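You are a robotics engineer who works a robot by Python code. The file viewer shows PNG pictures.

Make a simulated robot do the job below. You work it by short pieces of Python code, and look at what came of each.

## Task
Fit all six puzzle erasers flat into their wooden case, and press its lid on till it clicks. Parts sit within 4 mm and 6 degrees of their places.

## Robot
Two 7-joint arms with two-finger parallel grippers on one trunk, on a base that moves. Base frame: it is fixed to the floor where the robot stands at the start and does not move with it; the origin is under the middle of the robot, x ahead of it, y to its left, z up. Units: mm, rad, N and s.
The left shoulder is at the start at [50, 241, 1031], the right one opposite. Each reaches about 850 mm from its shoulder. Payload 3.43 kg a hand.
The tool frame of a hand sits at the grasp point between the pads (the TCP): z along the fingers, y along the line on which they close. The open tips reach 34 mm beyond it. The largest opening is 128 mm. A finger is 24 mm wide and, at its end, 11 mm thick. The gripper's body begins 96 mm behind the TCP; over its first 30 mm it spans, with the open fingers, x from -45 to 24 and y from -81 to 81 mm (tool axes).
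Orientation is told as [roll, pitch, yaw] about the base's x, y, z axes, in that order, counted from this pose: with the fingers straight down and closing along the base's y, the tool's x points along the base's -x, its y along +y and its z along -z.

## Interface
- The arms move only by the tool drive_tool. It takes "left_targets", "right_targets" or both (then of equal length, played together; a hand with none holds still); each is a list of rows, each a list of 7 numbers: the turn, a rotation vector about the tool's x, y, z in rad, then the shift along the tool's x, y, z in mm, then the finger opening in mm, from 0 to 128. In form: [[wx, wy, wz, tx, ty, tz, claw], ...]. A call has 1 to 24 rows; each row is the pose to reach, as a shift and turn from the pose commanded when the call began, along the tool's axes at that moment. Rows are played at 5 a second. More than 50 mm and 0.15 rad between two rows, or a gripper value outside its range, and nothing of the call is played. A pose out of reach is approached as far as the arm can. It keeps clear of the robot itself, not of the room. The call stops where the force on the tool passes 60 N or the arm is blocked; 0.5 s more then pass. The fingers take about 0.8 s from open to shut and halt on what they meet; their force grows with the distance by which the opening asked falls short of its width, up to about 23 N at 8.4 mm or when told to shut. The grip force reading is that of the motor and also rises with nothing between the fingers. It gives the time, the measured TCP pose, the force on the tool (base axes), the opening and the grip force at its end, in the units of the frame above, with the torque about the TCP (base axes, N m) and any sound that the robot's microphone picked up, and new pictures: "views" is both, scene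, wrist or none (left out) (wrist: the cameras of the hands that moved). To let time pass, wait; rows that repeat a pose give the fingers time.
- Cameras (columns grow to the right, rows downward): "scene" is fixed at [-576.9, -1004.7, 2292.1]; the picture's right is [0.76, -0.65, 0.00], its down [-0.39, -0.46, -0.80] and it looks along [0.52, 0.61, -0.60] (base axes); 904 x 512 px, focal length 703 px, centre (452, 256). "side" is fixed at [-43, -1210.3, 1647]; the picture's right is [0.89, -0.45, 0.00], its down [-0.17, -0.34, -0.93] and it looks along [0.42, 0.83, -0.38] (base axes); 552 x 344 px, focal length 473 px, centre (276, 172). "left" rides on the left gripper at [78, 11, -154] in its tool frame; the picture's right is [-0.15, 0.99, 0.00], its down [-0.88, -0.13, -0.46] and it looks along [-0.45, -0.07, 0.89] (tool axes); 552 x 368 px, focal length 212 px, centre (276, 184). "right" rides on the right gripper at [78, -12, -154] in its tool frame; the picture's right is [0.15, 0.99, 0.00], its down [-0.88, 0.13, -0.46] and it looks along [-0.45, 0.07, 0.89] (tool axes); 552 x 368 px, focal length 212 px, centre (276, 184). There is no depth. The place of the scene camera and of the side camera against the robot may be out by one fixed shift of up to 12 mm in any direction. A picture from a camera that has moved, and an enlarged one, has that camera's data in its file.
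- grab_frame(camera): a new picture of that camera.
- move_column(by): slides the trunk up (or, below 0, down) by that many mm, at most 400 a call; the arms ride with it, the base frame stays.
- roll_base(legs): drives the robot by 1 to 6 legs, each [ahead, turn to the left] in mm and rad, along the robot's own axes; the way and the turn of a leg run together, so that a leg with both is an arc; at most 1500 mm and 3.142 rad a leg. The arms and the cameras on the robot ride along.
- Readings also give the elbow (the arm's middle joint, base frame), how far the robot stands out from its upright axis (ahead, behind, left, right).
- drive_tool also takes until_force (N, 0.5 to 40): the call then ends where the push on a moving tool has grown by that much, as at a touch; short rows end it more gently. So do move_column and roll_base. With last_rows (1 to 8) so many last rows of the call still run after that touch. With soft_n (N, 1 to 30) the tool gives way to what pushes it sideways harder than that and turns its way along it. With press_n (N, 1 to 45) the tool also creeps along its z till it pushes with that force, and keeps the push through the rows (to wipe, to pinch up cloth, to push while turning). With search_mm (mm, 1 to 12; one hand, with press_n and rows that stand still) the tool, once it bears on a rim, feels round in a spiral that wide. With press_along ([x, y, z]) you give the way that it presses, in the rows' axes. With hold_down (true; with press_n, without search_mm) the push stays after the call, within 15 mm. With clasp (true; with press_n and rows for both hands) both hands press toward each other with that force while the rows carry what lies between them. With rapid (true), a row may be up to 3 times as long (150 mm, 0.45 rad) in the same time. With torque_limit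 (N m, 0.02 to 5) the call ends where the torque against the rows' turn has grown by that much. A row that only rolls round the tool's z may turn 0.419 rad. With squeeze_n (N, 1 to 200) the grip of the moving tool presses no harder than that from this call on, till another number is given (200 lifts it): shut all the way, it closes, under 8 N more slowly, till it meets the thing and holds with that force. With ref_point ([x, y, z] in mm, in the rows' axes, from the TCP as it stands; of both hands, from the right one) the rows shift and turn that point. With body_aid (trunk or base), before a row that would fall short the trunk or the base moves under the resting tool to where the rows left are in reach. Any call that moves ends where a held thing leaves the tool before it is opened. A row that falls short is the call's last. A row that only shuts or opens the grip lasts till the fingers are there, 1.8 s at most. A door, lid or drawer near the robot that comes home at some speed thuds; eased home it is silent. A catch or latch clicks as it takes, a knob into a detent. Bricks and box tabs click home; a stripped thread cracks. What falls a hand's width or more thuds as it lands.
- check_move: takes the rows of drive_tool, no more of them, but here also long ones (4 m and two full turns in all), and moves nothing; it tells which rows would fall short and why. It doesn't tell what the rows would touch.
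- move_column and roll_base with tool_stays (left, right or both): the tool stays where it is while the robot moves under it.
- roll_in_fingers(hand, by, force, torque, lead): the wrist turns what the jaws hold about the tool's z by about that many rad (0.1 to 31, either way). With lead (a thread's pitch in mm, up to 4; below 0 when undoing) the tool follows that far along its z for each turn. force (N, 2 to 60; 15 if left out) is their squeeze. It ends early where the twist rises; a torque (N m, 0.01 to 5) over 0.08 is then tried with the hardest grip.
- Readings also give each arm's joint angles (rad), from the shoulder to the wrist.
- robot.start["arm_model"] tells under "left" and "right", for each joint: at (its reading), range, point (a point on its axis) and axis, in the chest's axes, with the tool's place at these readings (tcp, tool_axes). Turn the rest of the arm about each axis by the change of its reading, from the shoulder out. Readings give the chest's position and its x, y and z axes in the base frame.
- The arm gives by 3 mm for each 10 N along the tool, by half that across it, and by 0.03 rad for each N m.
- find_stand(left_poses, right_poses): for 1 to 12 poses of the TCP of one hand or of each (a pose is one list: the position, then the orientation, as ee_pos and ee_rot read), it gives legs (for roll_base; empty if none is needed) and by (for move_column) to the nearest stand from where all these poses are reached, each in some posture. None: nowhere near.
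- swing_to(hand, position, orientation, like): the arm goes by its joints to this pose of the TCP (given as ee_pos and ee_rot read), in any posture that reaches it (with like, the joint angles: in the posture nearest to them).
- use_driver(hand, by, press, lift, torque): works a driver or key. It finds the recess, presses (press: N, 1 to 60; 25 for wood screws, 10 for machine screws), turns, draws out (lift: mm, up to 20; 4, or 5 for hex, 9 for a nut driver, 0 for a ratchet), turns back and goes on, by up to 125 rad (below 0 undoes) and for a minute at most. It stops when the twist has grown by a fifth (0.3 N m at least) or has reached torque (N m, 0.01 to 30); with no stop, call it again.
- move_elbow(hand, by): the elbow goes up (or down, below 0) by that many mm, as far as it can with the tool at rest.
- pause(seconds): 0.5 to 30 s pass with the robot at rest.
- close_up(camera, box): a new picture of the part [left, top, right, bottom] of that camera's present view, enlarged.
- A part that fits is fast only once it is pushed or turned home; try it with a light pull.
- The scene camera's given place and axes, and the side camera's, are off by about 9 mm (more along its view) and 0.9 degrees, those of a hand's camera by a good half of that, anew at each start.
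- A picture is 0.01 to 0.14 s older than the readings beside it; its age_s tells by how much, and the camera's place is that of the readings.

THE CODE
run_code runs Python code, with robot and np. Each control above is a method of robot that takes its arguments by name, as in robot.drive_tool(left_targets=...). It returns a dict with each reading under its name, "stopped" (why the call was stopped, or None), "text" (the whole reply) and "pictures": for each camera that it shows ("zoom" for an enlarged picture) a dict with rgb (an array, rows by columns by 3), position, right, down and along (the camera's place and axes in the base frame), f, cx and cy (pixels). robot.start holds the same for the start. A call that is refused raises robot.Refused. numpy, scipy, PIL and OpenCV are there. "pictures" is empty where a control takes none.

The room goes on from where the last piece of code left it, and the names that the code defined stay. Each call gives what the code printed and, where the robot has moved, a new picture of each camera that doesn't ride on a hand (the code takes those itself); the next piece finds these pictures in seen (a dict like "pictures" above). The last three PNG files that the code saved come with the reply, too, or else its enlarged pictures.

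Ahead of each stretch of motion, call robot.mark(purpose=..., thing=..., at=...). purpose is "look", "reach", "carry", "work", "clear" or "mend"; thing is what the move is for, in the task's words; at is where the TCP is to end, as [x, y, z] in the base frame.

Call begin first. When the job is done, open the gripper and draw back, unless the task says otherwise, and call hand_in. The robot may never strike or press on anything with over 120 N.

Request:
begin()

```text
The code runs in /workdir/runs/start0.
time_s: 0.0
left_ee_pos: [478.5, 237.1, 1059.9]
left_ee_rot: [-0.003, 0.001, 0.001]
left_ft_force: [0.1, -1.0, -0.3]
left_torque: [0.0, -0.02, 0.01]
left_opening: 128.0
left_grasp_force: 0.1
left_joint angles: [2.094, 0.649, -1.524, 1.337, 1.92, -2.011, 0.78]
left_elbow: [274.1, 409.9, 1161.9]
right_ee_pos: [474.9, -181.2, 1032.0]
right_ee_rot: [0.0, -0.001, -0.001]
right_ft_force: [0.9, 0.9, -1.0]
right_torque: [-0.02, -0.02, 0.01]
right_opening: 127.9
right_grasp_force: 0.1
right_joint angles: [1.948, 0.562, -1.367, 1.415, -1.292, 2.009, -2.19]
right_elbow: [303.3, -389.5, 1136.4]
trunk travel left (down, up): [-202.0, 199.0]
robot x, y, heading: [1.2, 2.6, -0.0]
stands out: [527.0, 280.0, 476.0, 458.0]
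chest position: [-0.4, 0.3, 1032.0]
chest axes: [[1.0, 0.0, 0.0], [0.0, 1.0, 0.0], [0.0, 0.0, 1.0]]
at 0 s; pictures: scene, side
```

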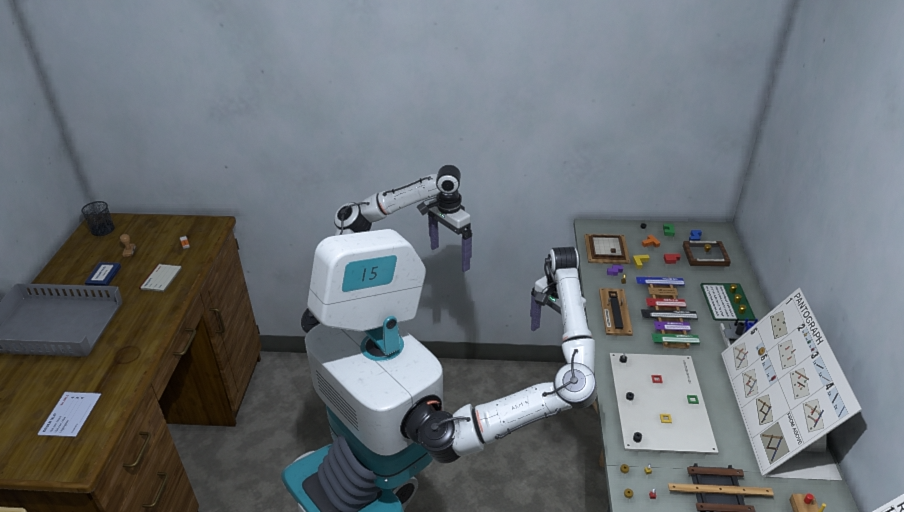

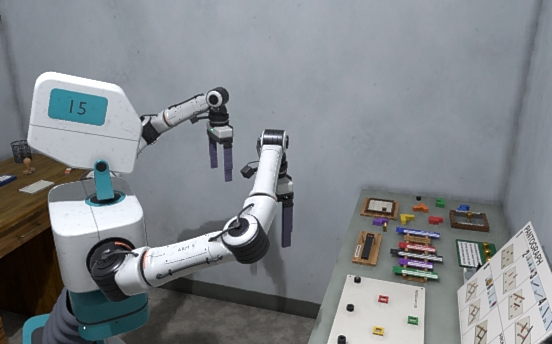

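```python
from PIL import Image
def save(p,name):
    Image.fromarray(p['rgb']).save(name)
a=robot.close_up(camera='scene',box=[575,205,745,300]); za=a['pictures']['zoom']; save(za,'a.png')
b=robot.close_up(camera='side',box=[350,175,500,250]); zb=b['pictures']['zoom']; save(zb,'b.png')
for p in (za,zb): print({k:(v if k!='rgb' else v.shape) for k,v in p.items()})
print(robot.start.keys())
print(robot.start['arm_model'])
print({k:{kk:vv for kk,vv in v.items() if kk!='rgb'} for k,v in robot.start['pictures'].items()})
```

```text
{'position': array([ -576.9, -1004.7,  2292.1]), 'right': array([ 0.7604, -0.6494,  0.    ]), 'down': array([-0.3911, -0.4579, -0.7984]), 'along': array([ 0.5185,  0.6071, -0.6022]), 'f': 3740.2, 'cx': -654.1, 'cy': 274.6, 'age_s': 0.121, 'rgb': (512, 904, 3)}
{'position': array([  -43. , -1210.3,  1647. ]), 'right': array([ 0.893, -0.45 ,  0.   ]), 'down': array([-0.1705, -0.3384, -0.9254]), 'along': array([ 0.4164,  0.8264, -0.3789]), 'f': 1739.0, 'cx': -272.3, 'cy': 23.0, 'age_s': 0.101, 'rgb': (344, 552, 3)}
dict_keys(['stopped', 'text', 'time_s', 'left_ee_pos', 'left_ee_rot', 'left_ft_force', 'left_torque', 'left_opening', 'left_grasp_force', 'left_joint angles', 'left_elbow', 'right_ee_pos', 'right_ee_rot', 'right_ft_force', 'right_torque', 'right_opening', 'right_grasp_force', 'right_joint angles', 'right_elbow', 'trunk travel left (down, up)', 'robot x, y, heading', 'stands out', 'chest position', 'chest axes', 'pictures', 'arm_model'])
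{'left': {'at': [2.09474, 0.64891, -1.52402, 1.3371, 1.92039, -2.0101, 0.77964], 'range': [[-1.15192, 2.96706], [-0.40143, 2.56563], [-2.56563, 2.56563], [0.03491, 2.51327], [-2.86234, 2.86234], [-2.00713, 2.00713], [-3.00197, 3.00197]], 'point': [[50.0, 176.8, 0.0], [50.0, 241.2, 0.0], [114.2, 297.4, 37.1], [273.9, 412.6, 130.4], [346.9, 367.1, 177.4], [478.6, 237.7, 264.2], [478.6, 237.6, 209.2]], 'axis': [[0.0, -1.0, 0.0], [-0.5002, 0.0, 0.8659], [-0.6899, -0.6043, -0.3986], [0.5242, -0.0373, -0.8508], [-0.6455, 0.6343, -0.4255], [-0.7015, -0.7127, 0.0017], [0.001, 0.0014, 1.0]], 'slides': [False, False, False, False, False, False, False], 'tcp': [478.4, 237.4, 28.2], 'tool_axes': [[-1.0, -0.0022, 0.001], [-0.0022, 1.0, -0.0014], [-0.001, -0.0014, -1.0]]}, 'right': {'at': [1.94831, 0.56147, -1.36624, 1.41511, -1.29207, 2.0087, -2.19091], 'range': [[-1.15192, 2.96706], [-0.40143, 2.56563], [-2.56563, 2.56563], [0.03491, 2.51327], [-2.86234, 2.86234], [-2.00713, 2.00713], [-3.00197, 3.00197]], 'point': [[50.0, -176.7, 0.0], [50.0, -241.1, 0.0], [123.2, -290.7, 29.0], [302.1, -389.6, 104.3], [367.0, -332.0, 150.1], [474.5, -181.9, 236.7], [474.5, -181.8, 181.7]], 'axis': [[0.0, -1.0, 0.0], [0.3686, 0.0, -0.9296], [0.7869, -0.5324, 0.312], [-0.4614, -0.1719, 0.8704], [0.5269, 0.7362, 0.4247], [-0.8132, 0.582, -0.0001], [0.0005, 0.0005, -1.0]], 'slides': [False, False, False, False, False, False, False], 'tcp': [474.6, -181.7, 0.7], 'tool_axes': [[-1.0, 0.0012, -0.0005], [0.0012, 1.0, 0.0005], [0.0005, 0.0005, -1.0]]}}
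{'scene': {'position': array([ -576.9, -1004.7,  2292.1]), 'right': array([ 0.7604, -0.6494,  0.    ]), 'down': array([-0.3911, -0.4579, -0.7984]), 'along': array([ 0.5185,  0.6071, -0.6022]), 'f': 703.4, 'cx': 452.0, 'cy': 256.0, 'age_s': 0.121}, 'right': {'position': array([ 397.4, -192.3, 1184.7]), 'right': array([-0.1444,  0.9895,  0.0017]), 'down': array([0.8798, 0.1277, 0.4577]), 'along': array([ 0.4527,  0.0676, -0.8891]), 'f': 212.3, 'cx': 276.0, 'cy': 184.0, 'age_s': 0.033}, 'left': {'position': array([ 400.6,  249. , 1213.2]), 'right': array([ 1.429e-01,  9.897e-01, -7.000e-04]), 'down': array([ 0.8814, -0.1269,  0.4551]), 'along': array([ 0.4503, -0.0657, -0.8905]), 'f': 212.3, 'cx': 276.0, 'cy': 184.0, 'age_s': 0.013}, 'side': {'position': array([  -43. , -1210.3,  1647. ]), 'right': array([ 0.893, -0.45 ,  0.   ]), 'down': array([-0.1705, -0.3384, -0.9254]), 'along': array([ 0.4164,  0.8264, -0.3789]), 'f': 472.6, 'cx': 276.0, 'cy': 172.0, 'age_s': 0.101}}
at 0 s; pictures: a.png, b.png
```

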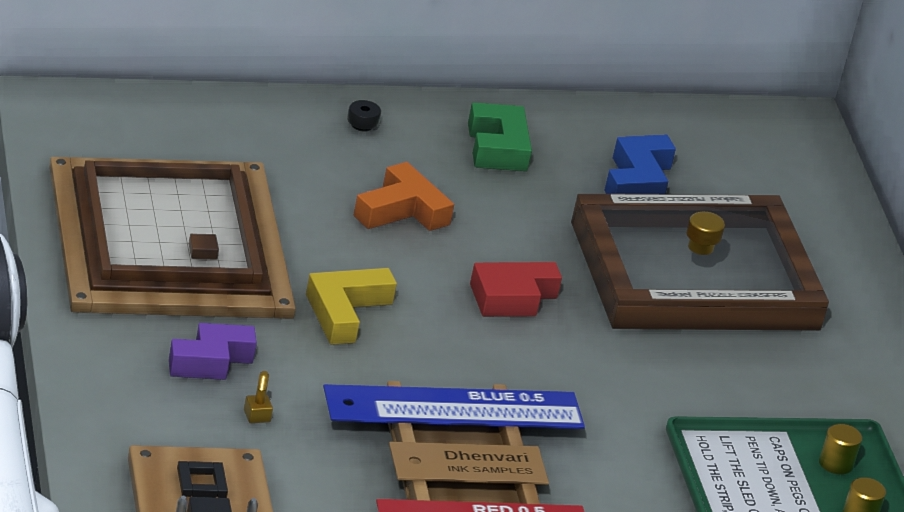

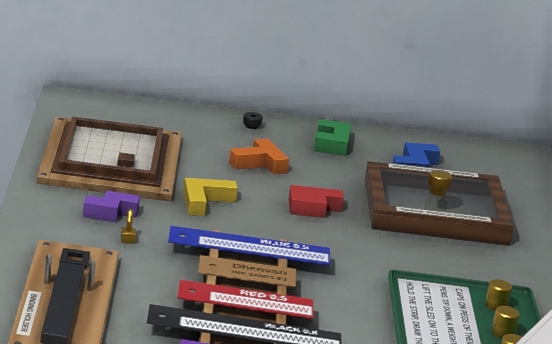

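```python
def ray(p,u,v):
    d=np.array(p['along'])+np.array(p['right'])*(u-p['cx'])/p['f']+np.array(p['down'])*(v-p['cy'])/p['f']
    return np.array(p['position'],float), d/np.linalg.norm(d)
def onz(p,u,v,z):
    o,d=ray(p,u,v); return o+d*(z-o[2])/d[2]
def proj(p,X):
    r=np.array(X,float)-p['position']; z=r@p['along']
    return np.stack([p['cx']+p['f']*(r@p['right'])/z, p['cy']+p['f']*(r@p['down'])/z],-1)
def tri(*obs):
    A=np.zeros((3,3));b=np.zeros(3)
    for p,u,v in obs:
        o,d=ray(p,u,v);M=np.eye(3)-np.outer(d,d);A+=M;b+=M@o
    X=np.linalg.solve(A,b)
    return X,[round(float(np.linalg.norm(np.cross(X-ray(p,u,v)[0],ray(p,u,v)[1]))),1) for p,u,v in obs]
np.set_printoptions(precision=2,suppress=True,linewidth=160)
for n,pa,pb in [('s1',(61,161),(59,120)),('s2',(256,166),(177,134)),('s3',(284,301),(167,188)),('s4',(80,296),(44,175)),('knob',(705,219),(440,174)),('black',(365,108),(253,117))]:
    print(n,tri((za,*pa),(zb,*pb)))
z1=robot.close_up(camera='scene',box=[580,228,640,268])['pictures']['zoom']; save(z1,'a.png')
z2=robot.close_up(camera='scene',box=[625,218,715,273])['pictures']['zoom']; save(z2,'b.png')
z3=robot.close_up(camera='scene',box=[675,225,745,270])['pictures']['zoom']; save(z3,'c.png')
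```

```text
s1 (array([1187.51,  306.86,  755.16]), [21.5, 21.5])
s2 (array([1296.82,  220.34,  748.74]), [20.5, 20.5])
s3 (array([1180.36,  103.26,  756.68]), [18.1, 18.1])
s4 (array([1082.  ,  196.44,  754.03]), [19.1, 19.1])
knob (array([1445.23,  -38.21,  777.82]), [19.8, 19.8])
black (array([1412.02,  215.04,  749.34]), [21.5, 21.5])
at 0 s; pictures: a.png, b.png, c.png
```

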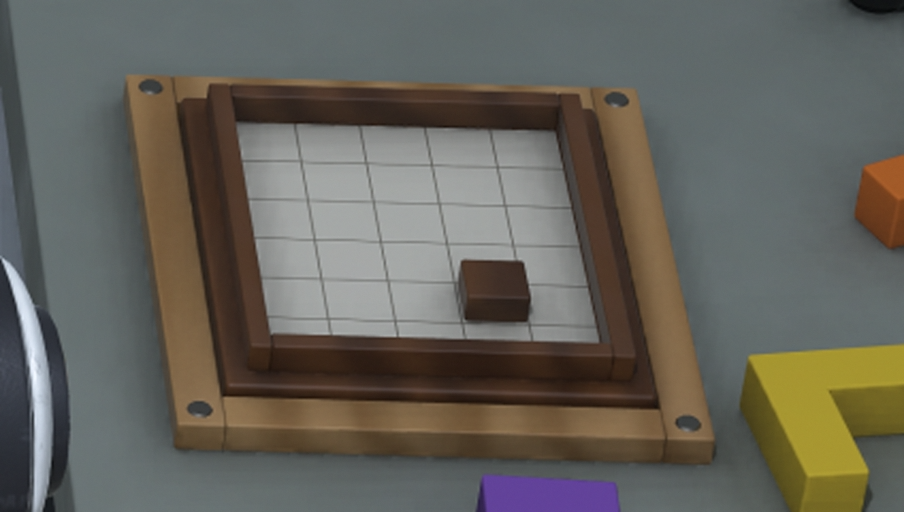

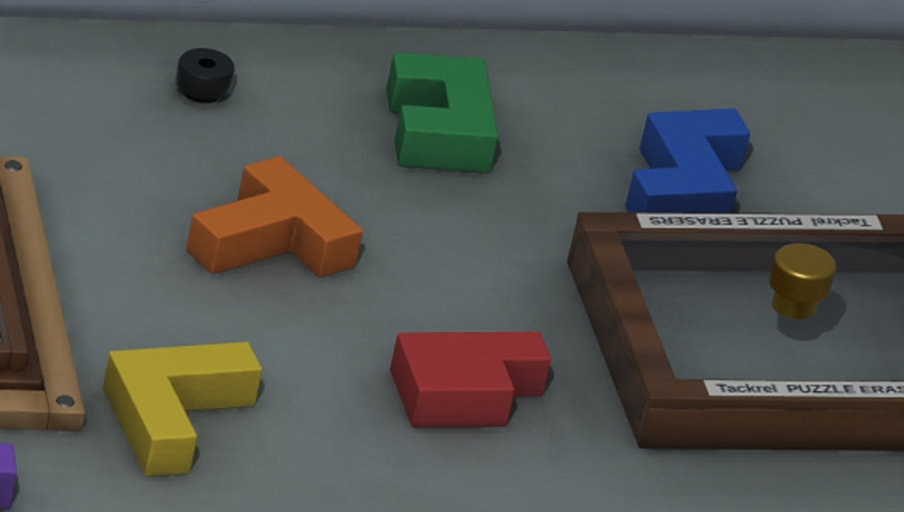

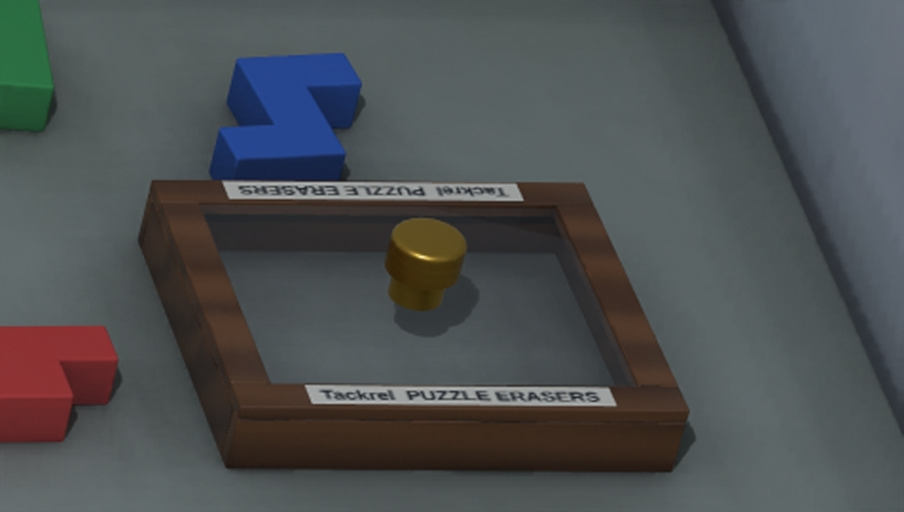

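```python
S0=robot.grab_frame(camera='scene')['pictures']['scene']; D0=robot.grab_frame(camera='side')['pictures']['side']
L0=robot.grab_frame(camera='left')['pictures']['left']; R0=robot.grab_frame(camera='right')['pictures']['right']
Image.fromarray(L0['rgb']).resize((1104,736),Image.LANCZOS).save('a.png');Image.fromarray(R0['rgb']).resize((1104,736),Image.LANCZOS).save('b.png')
for n,uv in [('tab FL',(575,220)),('tab F near',(611,511)),('tab BL',(733,222)),('tab B near',(860,511))]:
    print(n,onz(S0,*uv,745))
for n,uv in [('wall',(262,349)),('wall',(560,363)),('desk foot',(262,355)),('desk foot',(237,425))]:
    print(n,onz(S0,*uv,0))
for n,uv in [('tab FL',(362,187)),('tab F near',(311,343)),('tab BL',(500,202))]:
    print(n,onz(D0,*uv,745))
```

```text
tab FL [1273.77  420.14  745.  ]
tab F near [ 374.99 -494.04  745.  ]
tab BL [1732.12   10.41  745.  ]
tab B near [ 842.04 -892.92  745.  ]
wall [ 269.63 1333.43    0.  ]
wall [1246.76  381.79    0.  ]
desk foot [ 250.86 1298.61    0.  ]
desk foot [ -22.34 1003.22    0.  ]
tab FL [1224.02  410.83  745.  ]
tab F near [ 488.85 -362.77  745.  ]
tab BL [1665.26    9.07  745.  ]
at 0 s; pictures: a.png, b.png
```

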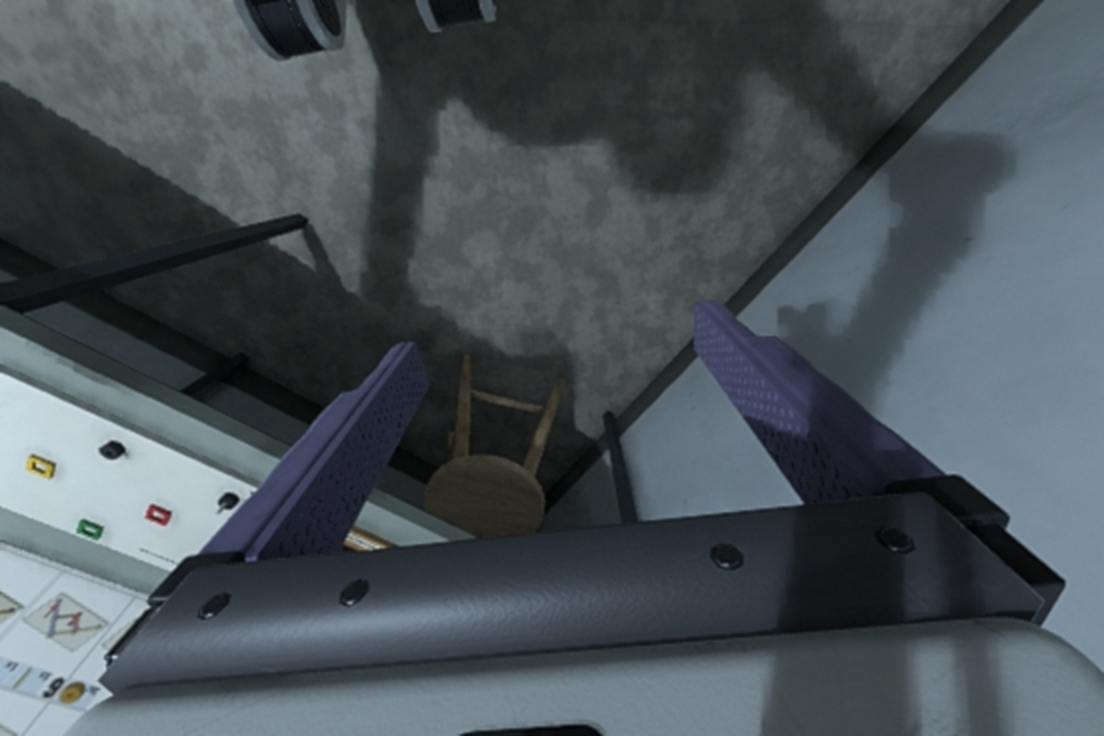

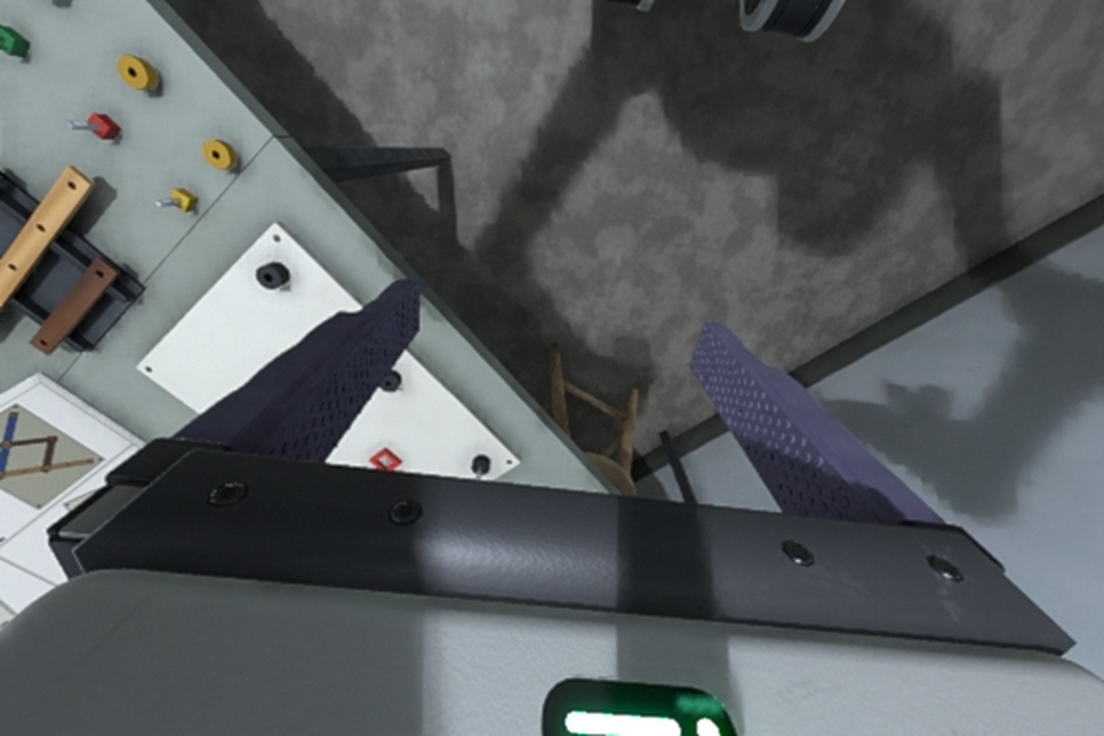

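```python
def zoom(cam,box,name=None):
    z=robot.close_up(camera=cam,box=[float(x) for x in box])['pictures']['zoom']
    z['cam']=cam
    if name: save(z,name)
    return z
zs1=zoom('scene',[560,335,860,505],'a.png')
zd1=zoom('side',[300,255,440,343],'b.png')
zr1=zoom('right',[0,0,360,240],'c.png')
```

```text
at 0 s; pictures: a.png, b.png, c.png
```

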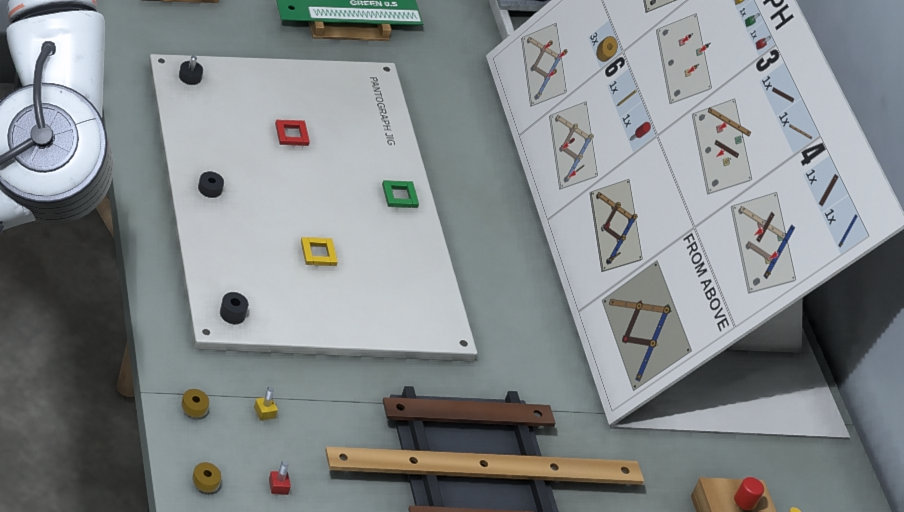

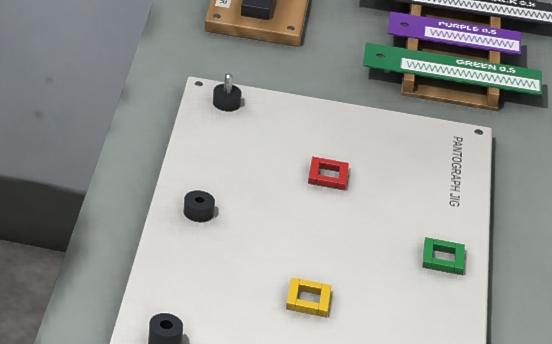

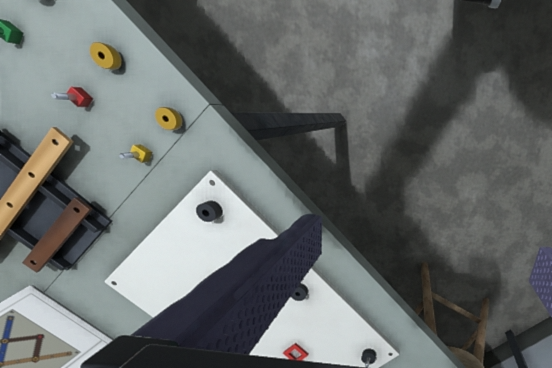

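```python
zs2=zoom('scene',[390,215,610,340],'a.png')
zd2=zoom('side',[160,130,360,255],'b.png')
zl1=zoom('left',[0,160,240,320],'c.png')
```

```text
at 0 s; pictures: a.png, b.png, c.png
```

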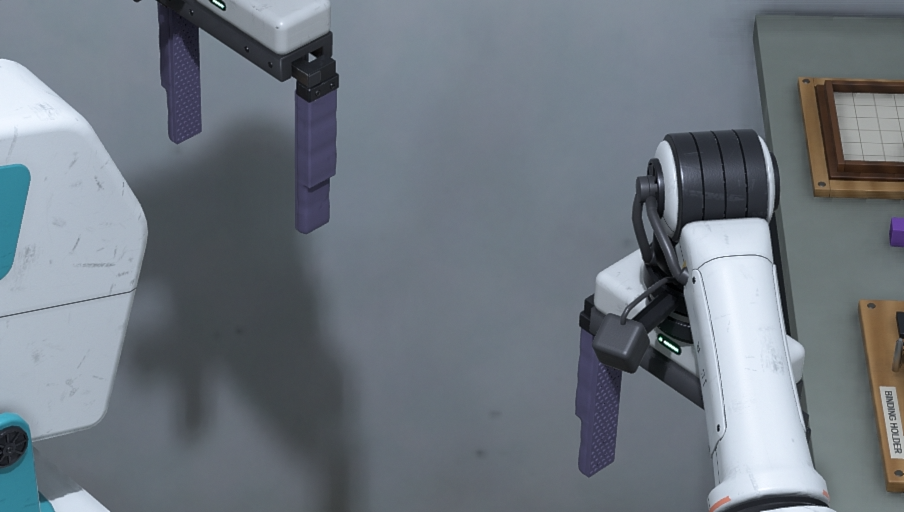

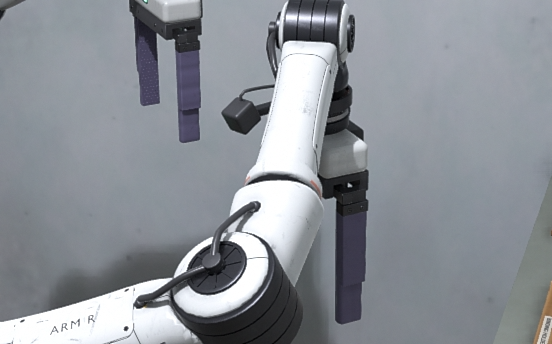

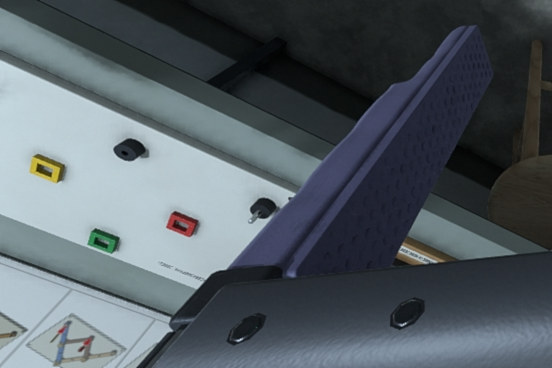

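```python
from scipy.spatial.transform import Rotation as Rot
from scipy.optimize import least_squares
for p,c in ((S0,'scene'),(D0,'side'),(L0,'left'),(R0,'right'),(za,'scene'),(zb,'side'),(z1,'scene'),(z2,'scene'),(z3,'scene')): p['cam']=c
RD=np.diag([-1.,1,-1])
def Rtool(rpy): return Rot.from_euler('xyz',rpy).as_matrix()@RD
def corr(p,d):
    q=dict(p);R=Rot.from_rotvec(d[:3]).as_matrix()
    for k in('right','down','along'): q[k]=R@np.array(p[k])
    q['position']=np.array(p['position'])+d[3:6]; return q
st=robot.start
def tp(h,x): return np.array(st[h+'_ee_pos'])+Rtool(st[h+'_ee_rot'])@np.array(x)
known=[(zs2,(305,234),tp('left',(12,-75,34))),(zs2,(329,222),tp('left',(-12,-75,34))),(zs2,(178,143),tp('left',(12,64,34))),(zs2,(201,131),tp('left',(-12,64,34))),
(zs2,(589,477),tp('right',(12,64,34))),(zs2,(613,461),tp('right',(-12,64,34))),
(zd2,(181,142),tp('left',(12,-75,34))),(zd2,(199,139),tp('left',(-12,-75,34))),(zd2,(142,105),tp('left',(12,64,34))),(zd2,(159,102),tp('left',(-12,64,34))),
(zd2,(339,324),tp('right',(12,-75,34))),(zd2,(360,319),tp('right',(-12,-75,34)))]
tracks={
's1':[(za,(61,161)),(zb,(59,120))],'s2':[(za,(256,166)),(zb,(177,134))],'s3':[(za,(284,301)),(zb,(167,188))],'s4':[(za,(80,296)),(zb,(44,175))],
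'knob':[(za,(705,219)),(zb,(440,174))],'black':[(za,(365,108)),(zb,(253,117))],
'b1':[(zs1,(161,61)),(zd1,(198,84)),(zr1,(391,354))],'b2':[(zs1,(386,69)),(zd1,(478,132))],
'b3':[(zs1,(463,343)),(zr1,(114,283))],'b4':[(zs1,(206,332)),(zr1,(212,183))],
'red':[(zs1,(292,129)),(zd1,(329,169)),(zr1,(295,353)),(zl1,(180,224))],
'grn':[(zs1,(400,191)),(zd1,(444,251)),(zl1,(102,241))],
'yel':[(zs1,(319,248)),(zd1,(309,293)),(zl1,(45,169))],
'k2':[(zs1,(211,179)),(zd1,(199,200)),(zr1,(298,293)),(zl1,(125,153))],
'k3':[(zs1,(234,302)),(zd1,(166,324)),(zr1,(205,212))],
'y1':[(zs1,(195,399)),(zr1,(166,118))],'y2':[(zs1,(207,473)),(zr1,(102,55))]}
names=list(tracks); cams=['scene','side','left','right']
def res(x):
    d={c:x[6*i:6*i+6] for i,c in enumerate(cams)}; P=x[24:].reshape(-1,3); r=[]
    for p,uv,X in known: r+=list((proj(corr(p,d[p['cam']]),X)-uv)/1.5)
    for n,X in zip(names,P):
        for p,uv in tracks[n]: r+=list((proj(corr(p,d[p['cam']]),X)-uv)/1.0)
    for c in cams:
        s=1 if c in('scene','side') else .55
        r+=list(d[c][:3]/(0.012*s))+list(d[c][3:]/(9*s))
    Pd=dict(zip(names,P))
    for g in(['b1','b2','b3','b4'],['s1','s2','s3','s4'],['red','grn','yel']):
        m=np.mean([Pd[k][2] for k in g]); r+=[(Pd[k][2]-m)/0.5 for k in g]
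    return np.array(r)
x0=np.r_[np.zeros(24),np.concatenate([tri(*[(p,*uv) for p,uv in tracks[n]])[0] for n in names])]
sol=least_squares(res,x0,x_scale='jac'); print(sol.cost,np.abs(sol.fun).max())
DC={c:sol.x[6*i:6*i+6] for i,c in enumerate(cams)}
for c in cams: print(c,np.degrees(DC[c][:3]),DC[c][3:])
for n,X in zip(names,sol.x[24:].reshape(-1,3)): print(n,X)
def fx(p): return corr(p,DC[p['cam']])
```

```text
17.78891995222945 2.2444349361984166
scene [-0.29  0.74 -0.18] [ 9.53  3.42 -3.19]
side [ 0.16 -0.35 -0.33] [-3.4   2.77  1.34]
left [-0.12 -0.02 -0.12] [-4.38  2.1   0.22]
right [ 0.06 -0.23 -0.03] [ 6.44 -4.11 -2.34]
s1 [1139.55  252.43  786.77]
s2 [1235.68  161.45  786.68]
s3 [1131.62   56.2   786.89]
s4 [1035.84  145.93  786.63]
knob [1366.57  -94.41  821.45]
black [1343.3   153.14  789.17]
b1 [ 734.65 -198.81  790.04]
b2 [ 890.04 -349.43  790.17]
b3 [ 666.22 -580.43  790.26]
b4 [ 510.96 -429.76  790.09]
red [ 751.29 -340.34  796.26]
grn [ 764.06 -449.59  796.15]
yel [ 653.45 -440.93  796.12]
k2 [ 640.89 -331.24  801.54]
k3 [ 541.82 -432.59  807.22]
y1 [ 448.17 -467.02  792.1 ]
y2 [ 399.35 -517.55  792.26]
at 0 s; pictures: none, as the robot has not moved
```

```python
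import cv2
from PIL import ImageDraw
TH=np.radians(-44.1); U=np.array([np.cos(TH),np.sin(TH),0]); V=np.array([-np.sin(TH),np.cos(TH),0]); Z=np.array([0,0,1.])
def uv(X): X=np.array(X); return np.array([X@U,X@V,X[2]])
def xy(u,v,z): return u*U+v*V+z*Z
def ortho(p,u0,u1,v0,v1,z,s,name=None,grid=50):
    # picture: right = +u, up = +v
    W=int((u1-u0)*s);H=int((v1-v0)*s)
    uu,vv=np.meshgrid(u0+(np.arange(W)+.5)/s,v1-(np.arange(H)+.5)/s)
    X=uu[...,None]*U+vv[...,None]*V+z*Z
    q=proj(p,X).astype(np.float32)-0.5
    im=cv2.remap(p['rgb'],q[...,0],q[...,1],cv2.INTER_CUBIC)
    I=Image.fromarray(im);d=ImageDraw.Draw(I)
    if grid:
        for a in range(int(np.ceil(u0/grid))*grid,int(u1),grid):
            d.text(((a-u0)*s+2,0),str(a),fill='white')
            for b in range(int(np.ceil(v0/grid))*grid,int(v1),grid):
                x,y=(a-u0)*s,(v1-b)*s; d.line([x-3,y,x+3,y],fill='cyan');d.line([x,y-3,x,y+3],fill='cyan')
        for b in range(int(np.ceil(v0/grid))*grid,int(v1),grid): d.text((0,(v1-b)*s),str(b),fill='white')
    if name: I.save(name)
    return I
ortho(fx(za),590,1150,730,1130,793,2,'a.png')
ortho(fx(zb),590,1150,730,1130,793,2,'b.png')
for n,q in [('tab FL',(575,220)),('tab F near',(611,511)),('tab BL',(733,223)),('tab B near',(860,511))]:
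    print(n,uv(onz(fx(S0),*q,779)))
for n,q in [('wall',(262,349)),('wall',(560,363)),('desk foot',(262,355)),('desk foot',(237,425))]:
    print(n,uv(onz(fx(S0),*q,0)))
for n,q in [('desk top',(236,216)),('desk top',(96,490))]: print(n,uv(onz(fx(S0),*q,750)))
for n,ql,qr in [('leg near',(303,220),(446,155)),('leg far',(609,414),(665,433)),('stool1',(467,356),(554,345)),('stool2',(562,375),(634,391))]:
    print(n,uv(onz(fx(L0),ql[0]/2,ql[1]/2,0)),uv(onz(fx(R0),qr[0]/2,qr[1]/2,0)))
for q in [(1010,0),(730,298)]: print('skirt',uv(onz(fx(L0),q[0]/2,q[1]/2,0)))
print('seat',uv(onz(fx(L0),480/2,455/2,450)),uv(onz(fx(L0),544/2,500/2,450)))
```

```text
tab FL [ 610.57 1077.41  779.  ]
tab F near [ 601.1  -138.97  779.  ]
tab BL [1194.5  1087.24  779.  ]
tab B near [1191.48 -106.15  779.  ]
wall [-724.57 1103.41    0.  ]
wall [ 623.02 1088.31    0.  ]
desk foot [-714.24 1066.14    0.  ]
desk foot [-708.38  672.19    0.  ]
desk top [-689.71 1080.92  750.  ]
desk top [-674.33 -132.72  750.  ]
leg near [645.58   0.44   0.  ] [644.19  -5.83   0.  ]
leg far [ 644.9  1075.87    0.  ] [ 647.67 1062.3     0.  ]
stool1 [738.82 573.17   0.  ] [747.02 569.57   0.  ]
stool2 [617.54 857.41   0.  ] [641.65 856.86   0.  ]
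skirt [-723.41 1103.8     0.  ]
skirt [ 118.93 1107.      0.  ]
seat [702.43 679.91 450.  ] [728.49 875.33 450.  ]
at 0 s; pictures: a.png, b.png
```

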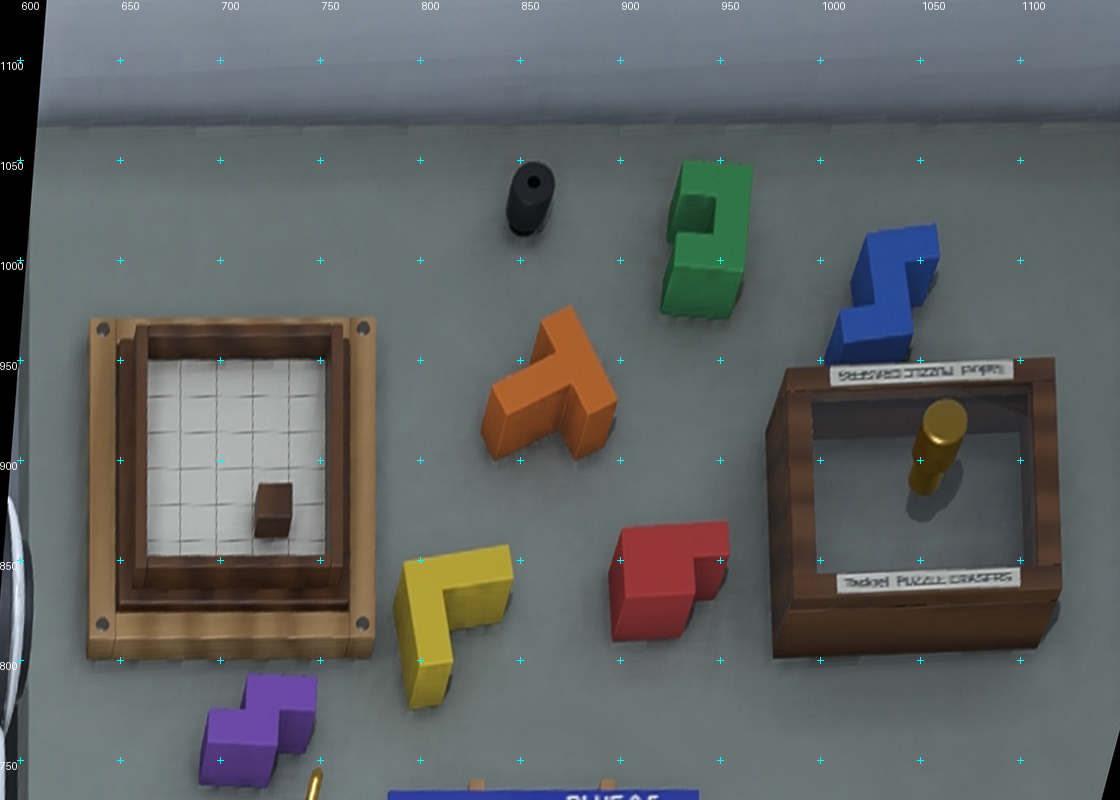

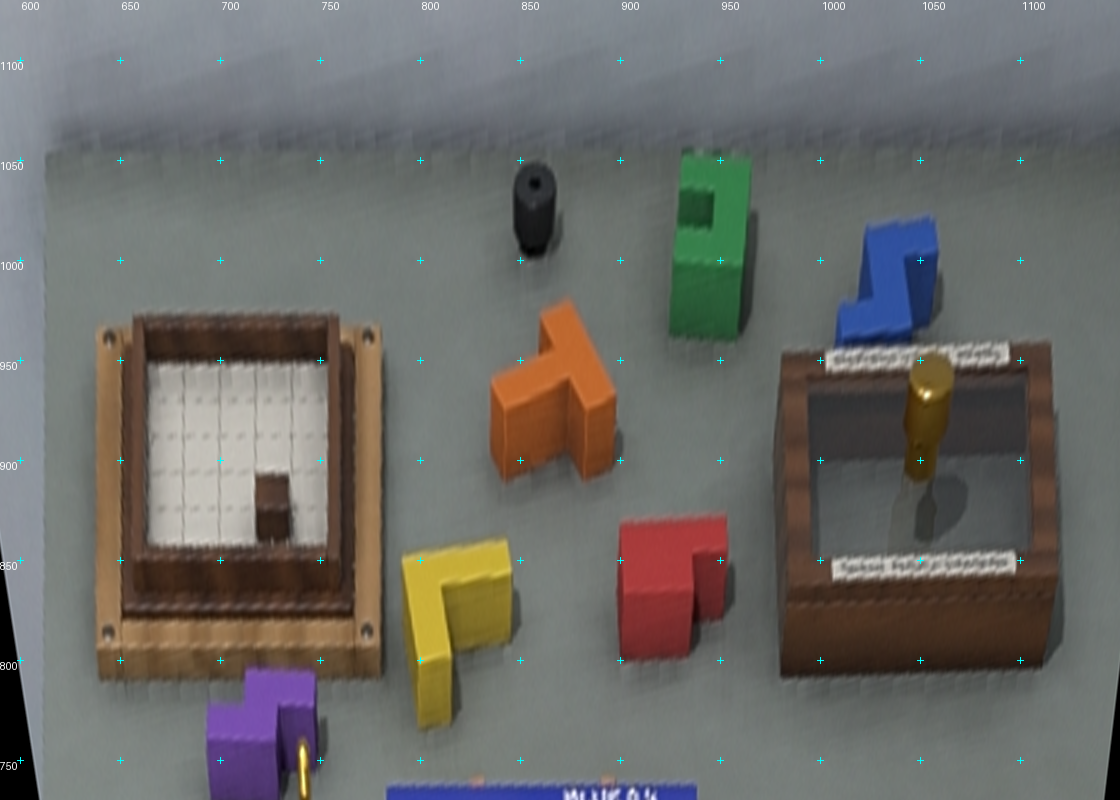

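```python
PC={'green':[(0,0),(1,0),(1,1),(1,2),(0,2)],'blue':[(0,0),(1,0),(1,1),(1,2),(2,2)],'orange':[(0,1),(1,1),(2,0),(2,1),(2,2)],
'yellow':[(0,0),(0,1),(0,2),(1,2),(2,2)],'red':[(0,0),(1,0),(0,1),(1,1),(2,1)],'purple':[(0,0),(1,0),(1,1),(2,1)]}
def orients(c,flip):
    out={}
    for f in ([0,1] if flip else [0]):
        q=[(-x,y) if f else (x,y) for x,y in c]
        for k in range(4):
            mx=min(x for x,y in q);my=min(y for x,y in q)
            key=tuple(sorted((x-mx,y-my) for x,y in q)); out.setdefault(key,(f,k))
            q=[(-y,x) for x,y in q]
    return out
def solve(flip):
    O={n:orients(c,flip) for n,c in PC.items()};sols=[]
    def rec(free,left,cur):
        if not left: sols.append(dict(cur));return
        c=min(free)
        for n in left:
            for key,fk in O[n].items():
                cells={(x-key[0][0]+c[0],y-key[0][1]+c[1]) for x,y in key}
                if cells<=free: cur[n]=(fk,cells);rec(free-cells,[m for m in left if m!=n],cur);del cur[n]
    rec({(i,j) for i in range(5) for j in range(6)}-{(3,1)},list(PC),{});return sols
def show(s):
    for j in range(5,-1,-1): print(' '.join(next((n[0].upper() for n in s if (i,j) in s[n][1]),'#') for i in range(5)))
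    print({n:s[n][0] for n in s})
sols=solve(False)
for s in sols: show(s)
print(len(solve(True)))
```

```text
G G G R R
G B G R R
O B B B R
O O O B Y
O P P # Y
P P Y Y Y
{'purple': (0, 0), 'orange': (0, 2), 'green': (0, 1), 'blue': (0, 1), 'yellow': (0, 2), 'red': (0, 3)}
1
at 0 s; pictures: none, as the robot has not moved
```

```python
def pose(u,v,z,yawdeg): return list(xy(u,v,z))+[0,0,TH+np.radians(yawdeg)]
for hand in('left','right'):
  for ps in ([pose(708,897,845,0),pose(1035,990,830,90),pose(947,1023,830,90),pose(1050,875,850,0),pose(720,775,830,0)],[pose(708,897,845,0),pose(1035,990,830,90)]):
    r=robot.find_stand(**{hand+'_poses':ps}); print(hand,r['text'])
zoom('scene',[250,380,480,511],'a.png'); zoom('side',[0,200,230,343],'b.png'); zl2=zoom('left',[170,150,350,270],'c.png')
for q in [(277,59),(343,40),(430,31),(494,19)]: print('L wheel',onz(fx(L0),q[0]/2,q[1]/2,90))
for q in [(745,28),(820,40),(650,10)]: print('R wheel',onz(fx(R0),q[0]/2,q[1]/2,90))
```

```text
left legs: [[0.0, 0.38], [807.8, 0.0], [0.0, -1.951]]
by: -100.0
left legs: [[0.0, 0.11], [679.2, 0.0], [0.0, -1.157]]
by: 100.0
right legs: [[0.0, 0.291], [783.0, 0.0], [0.0, 0.756]]
by: -200.0
right legs: [[0.0, 0.291], [783.0, 0.0], [0.0, 0.232]]
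by: 0.0
L wheel [ 134.26 -316.51   90.  ]
L wheel [ 123.36 -162.57   90.  ]
L wheel [135.5   25.29  90.  ]
L wheel [135.53 163.38  90.  ]
R wheel [132.34 165.98  90.  ]
R wheel [128.89 326.74  90.  ]
R wheel [132.28 -33.9   90.  ]
at 0 s; pictures: scene, side, a.png, b.png, c.png
```

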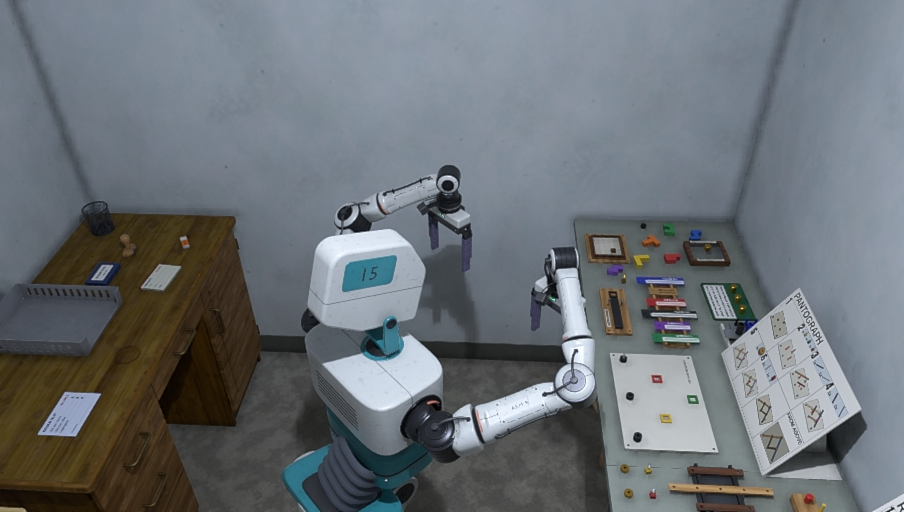

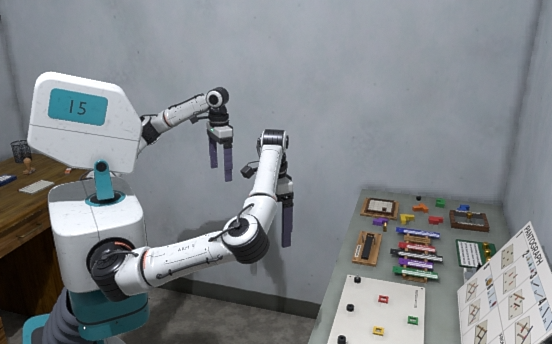

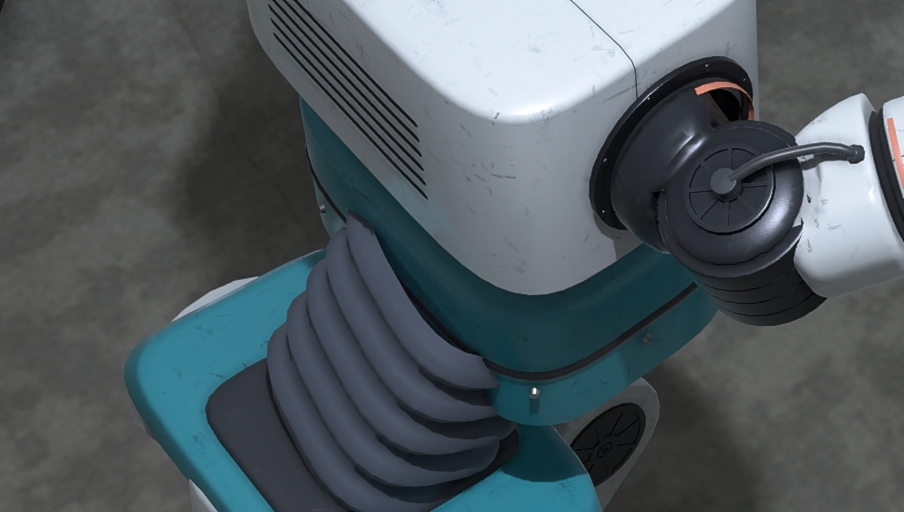

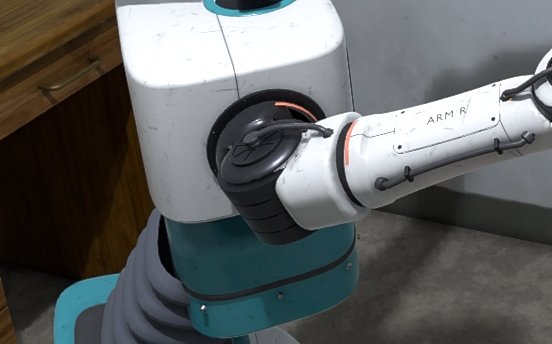

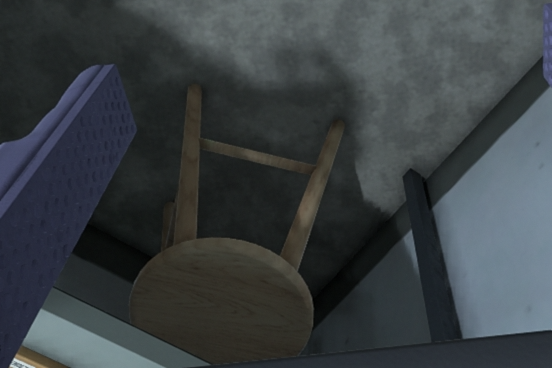

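```python
AM=robot.start['arm_model']
def fk(q,h='left'):
    m=AM[h];P=np.array(m['point']+[m['tcp']]);A=np.array(m['axis']);Rt=np.array(m['tool_axes']).T
    for i in range(7):
        R=Rot.from_rotvec(A[i]/np.linalg.norm(A[i])*(q[i]-m['at'][i])).as_matrix()
        P[i+1:]=(P[i+1:]-P[i])@R.T+P[i];A[i+1:]=A[i+1:]@R.T;Rt=R@Rt
    return P,Rt,A
q0=np.array(AM['left']['at'])
for q4 in(0.035,.2,.4,.6,1,1.337,2,2.5):
    q=q0.copy();q[3]=q4;P,_,_=fk(q);print(q4,np.linalg.norm(P[5]-P[1]))
zs3=zoom('scene',[250,380,480,511]); zd3=zoom('side',[0,200,230,343])
print('screws',tri((fx(zs3),535,393),(fx(zd3),205,309)),tri((fx(zs3),647,339),(fx(zd3),280,297)))
for q in [(358,266),(350,265)]: print(onz(fx(zd3),*q,tri((fx(zs3),535,393),(fx(zd3),205,309))[0][2]))
zs4=zoom('scene',[640,80,904,230],'a.png'); zd4=zoom('side',[380,100,552,207],'b.png')
```

```text
0.035 610.6208786603006
0.2 610.9576677510596
0.4 605.7975066847259
0.6 594.5861043454995
1 554.517459023424
1.337 503.51693392885596
2 363.3161748393356
2.5 230.46993996574304
screws (array([ -35.96, -125.56,  824.41]), [0.7, 0.7]) (array([  39.35, -140.93,  824.64]), [0.5, 0.5])
[ 126.11 -127.05  824.41]
[ 118.5  -121.26  824.41]
at 0 s; pictures: a.png, b.png
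```

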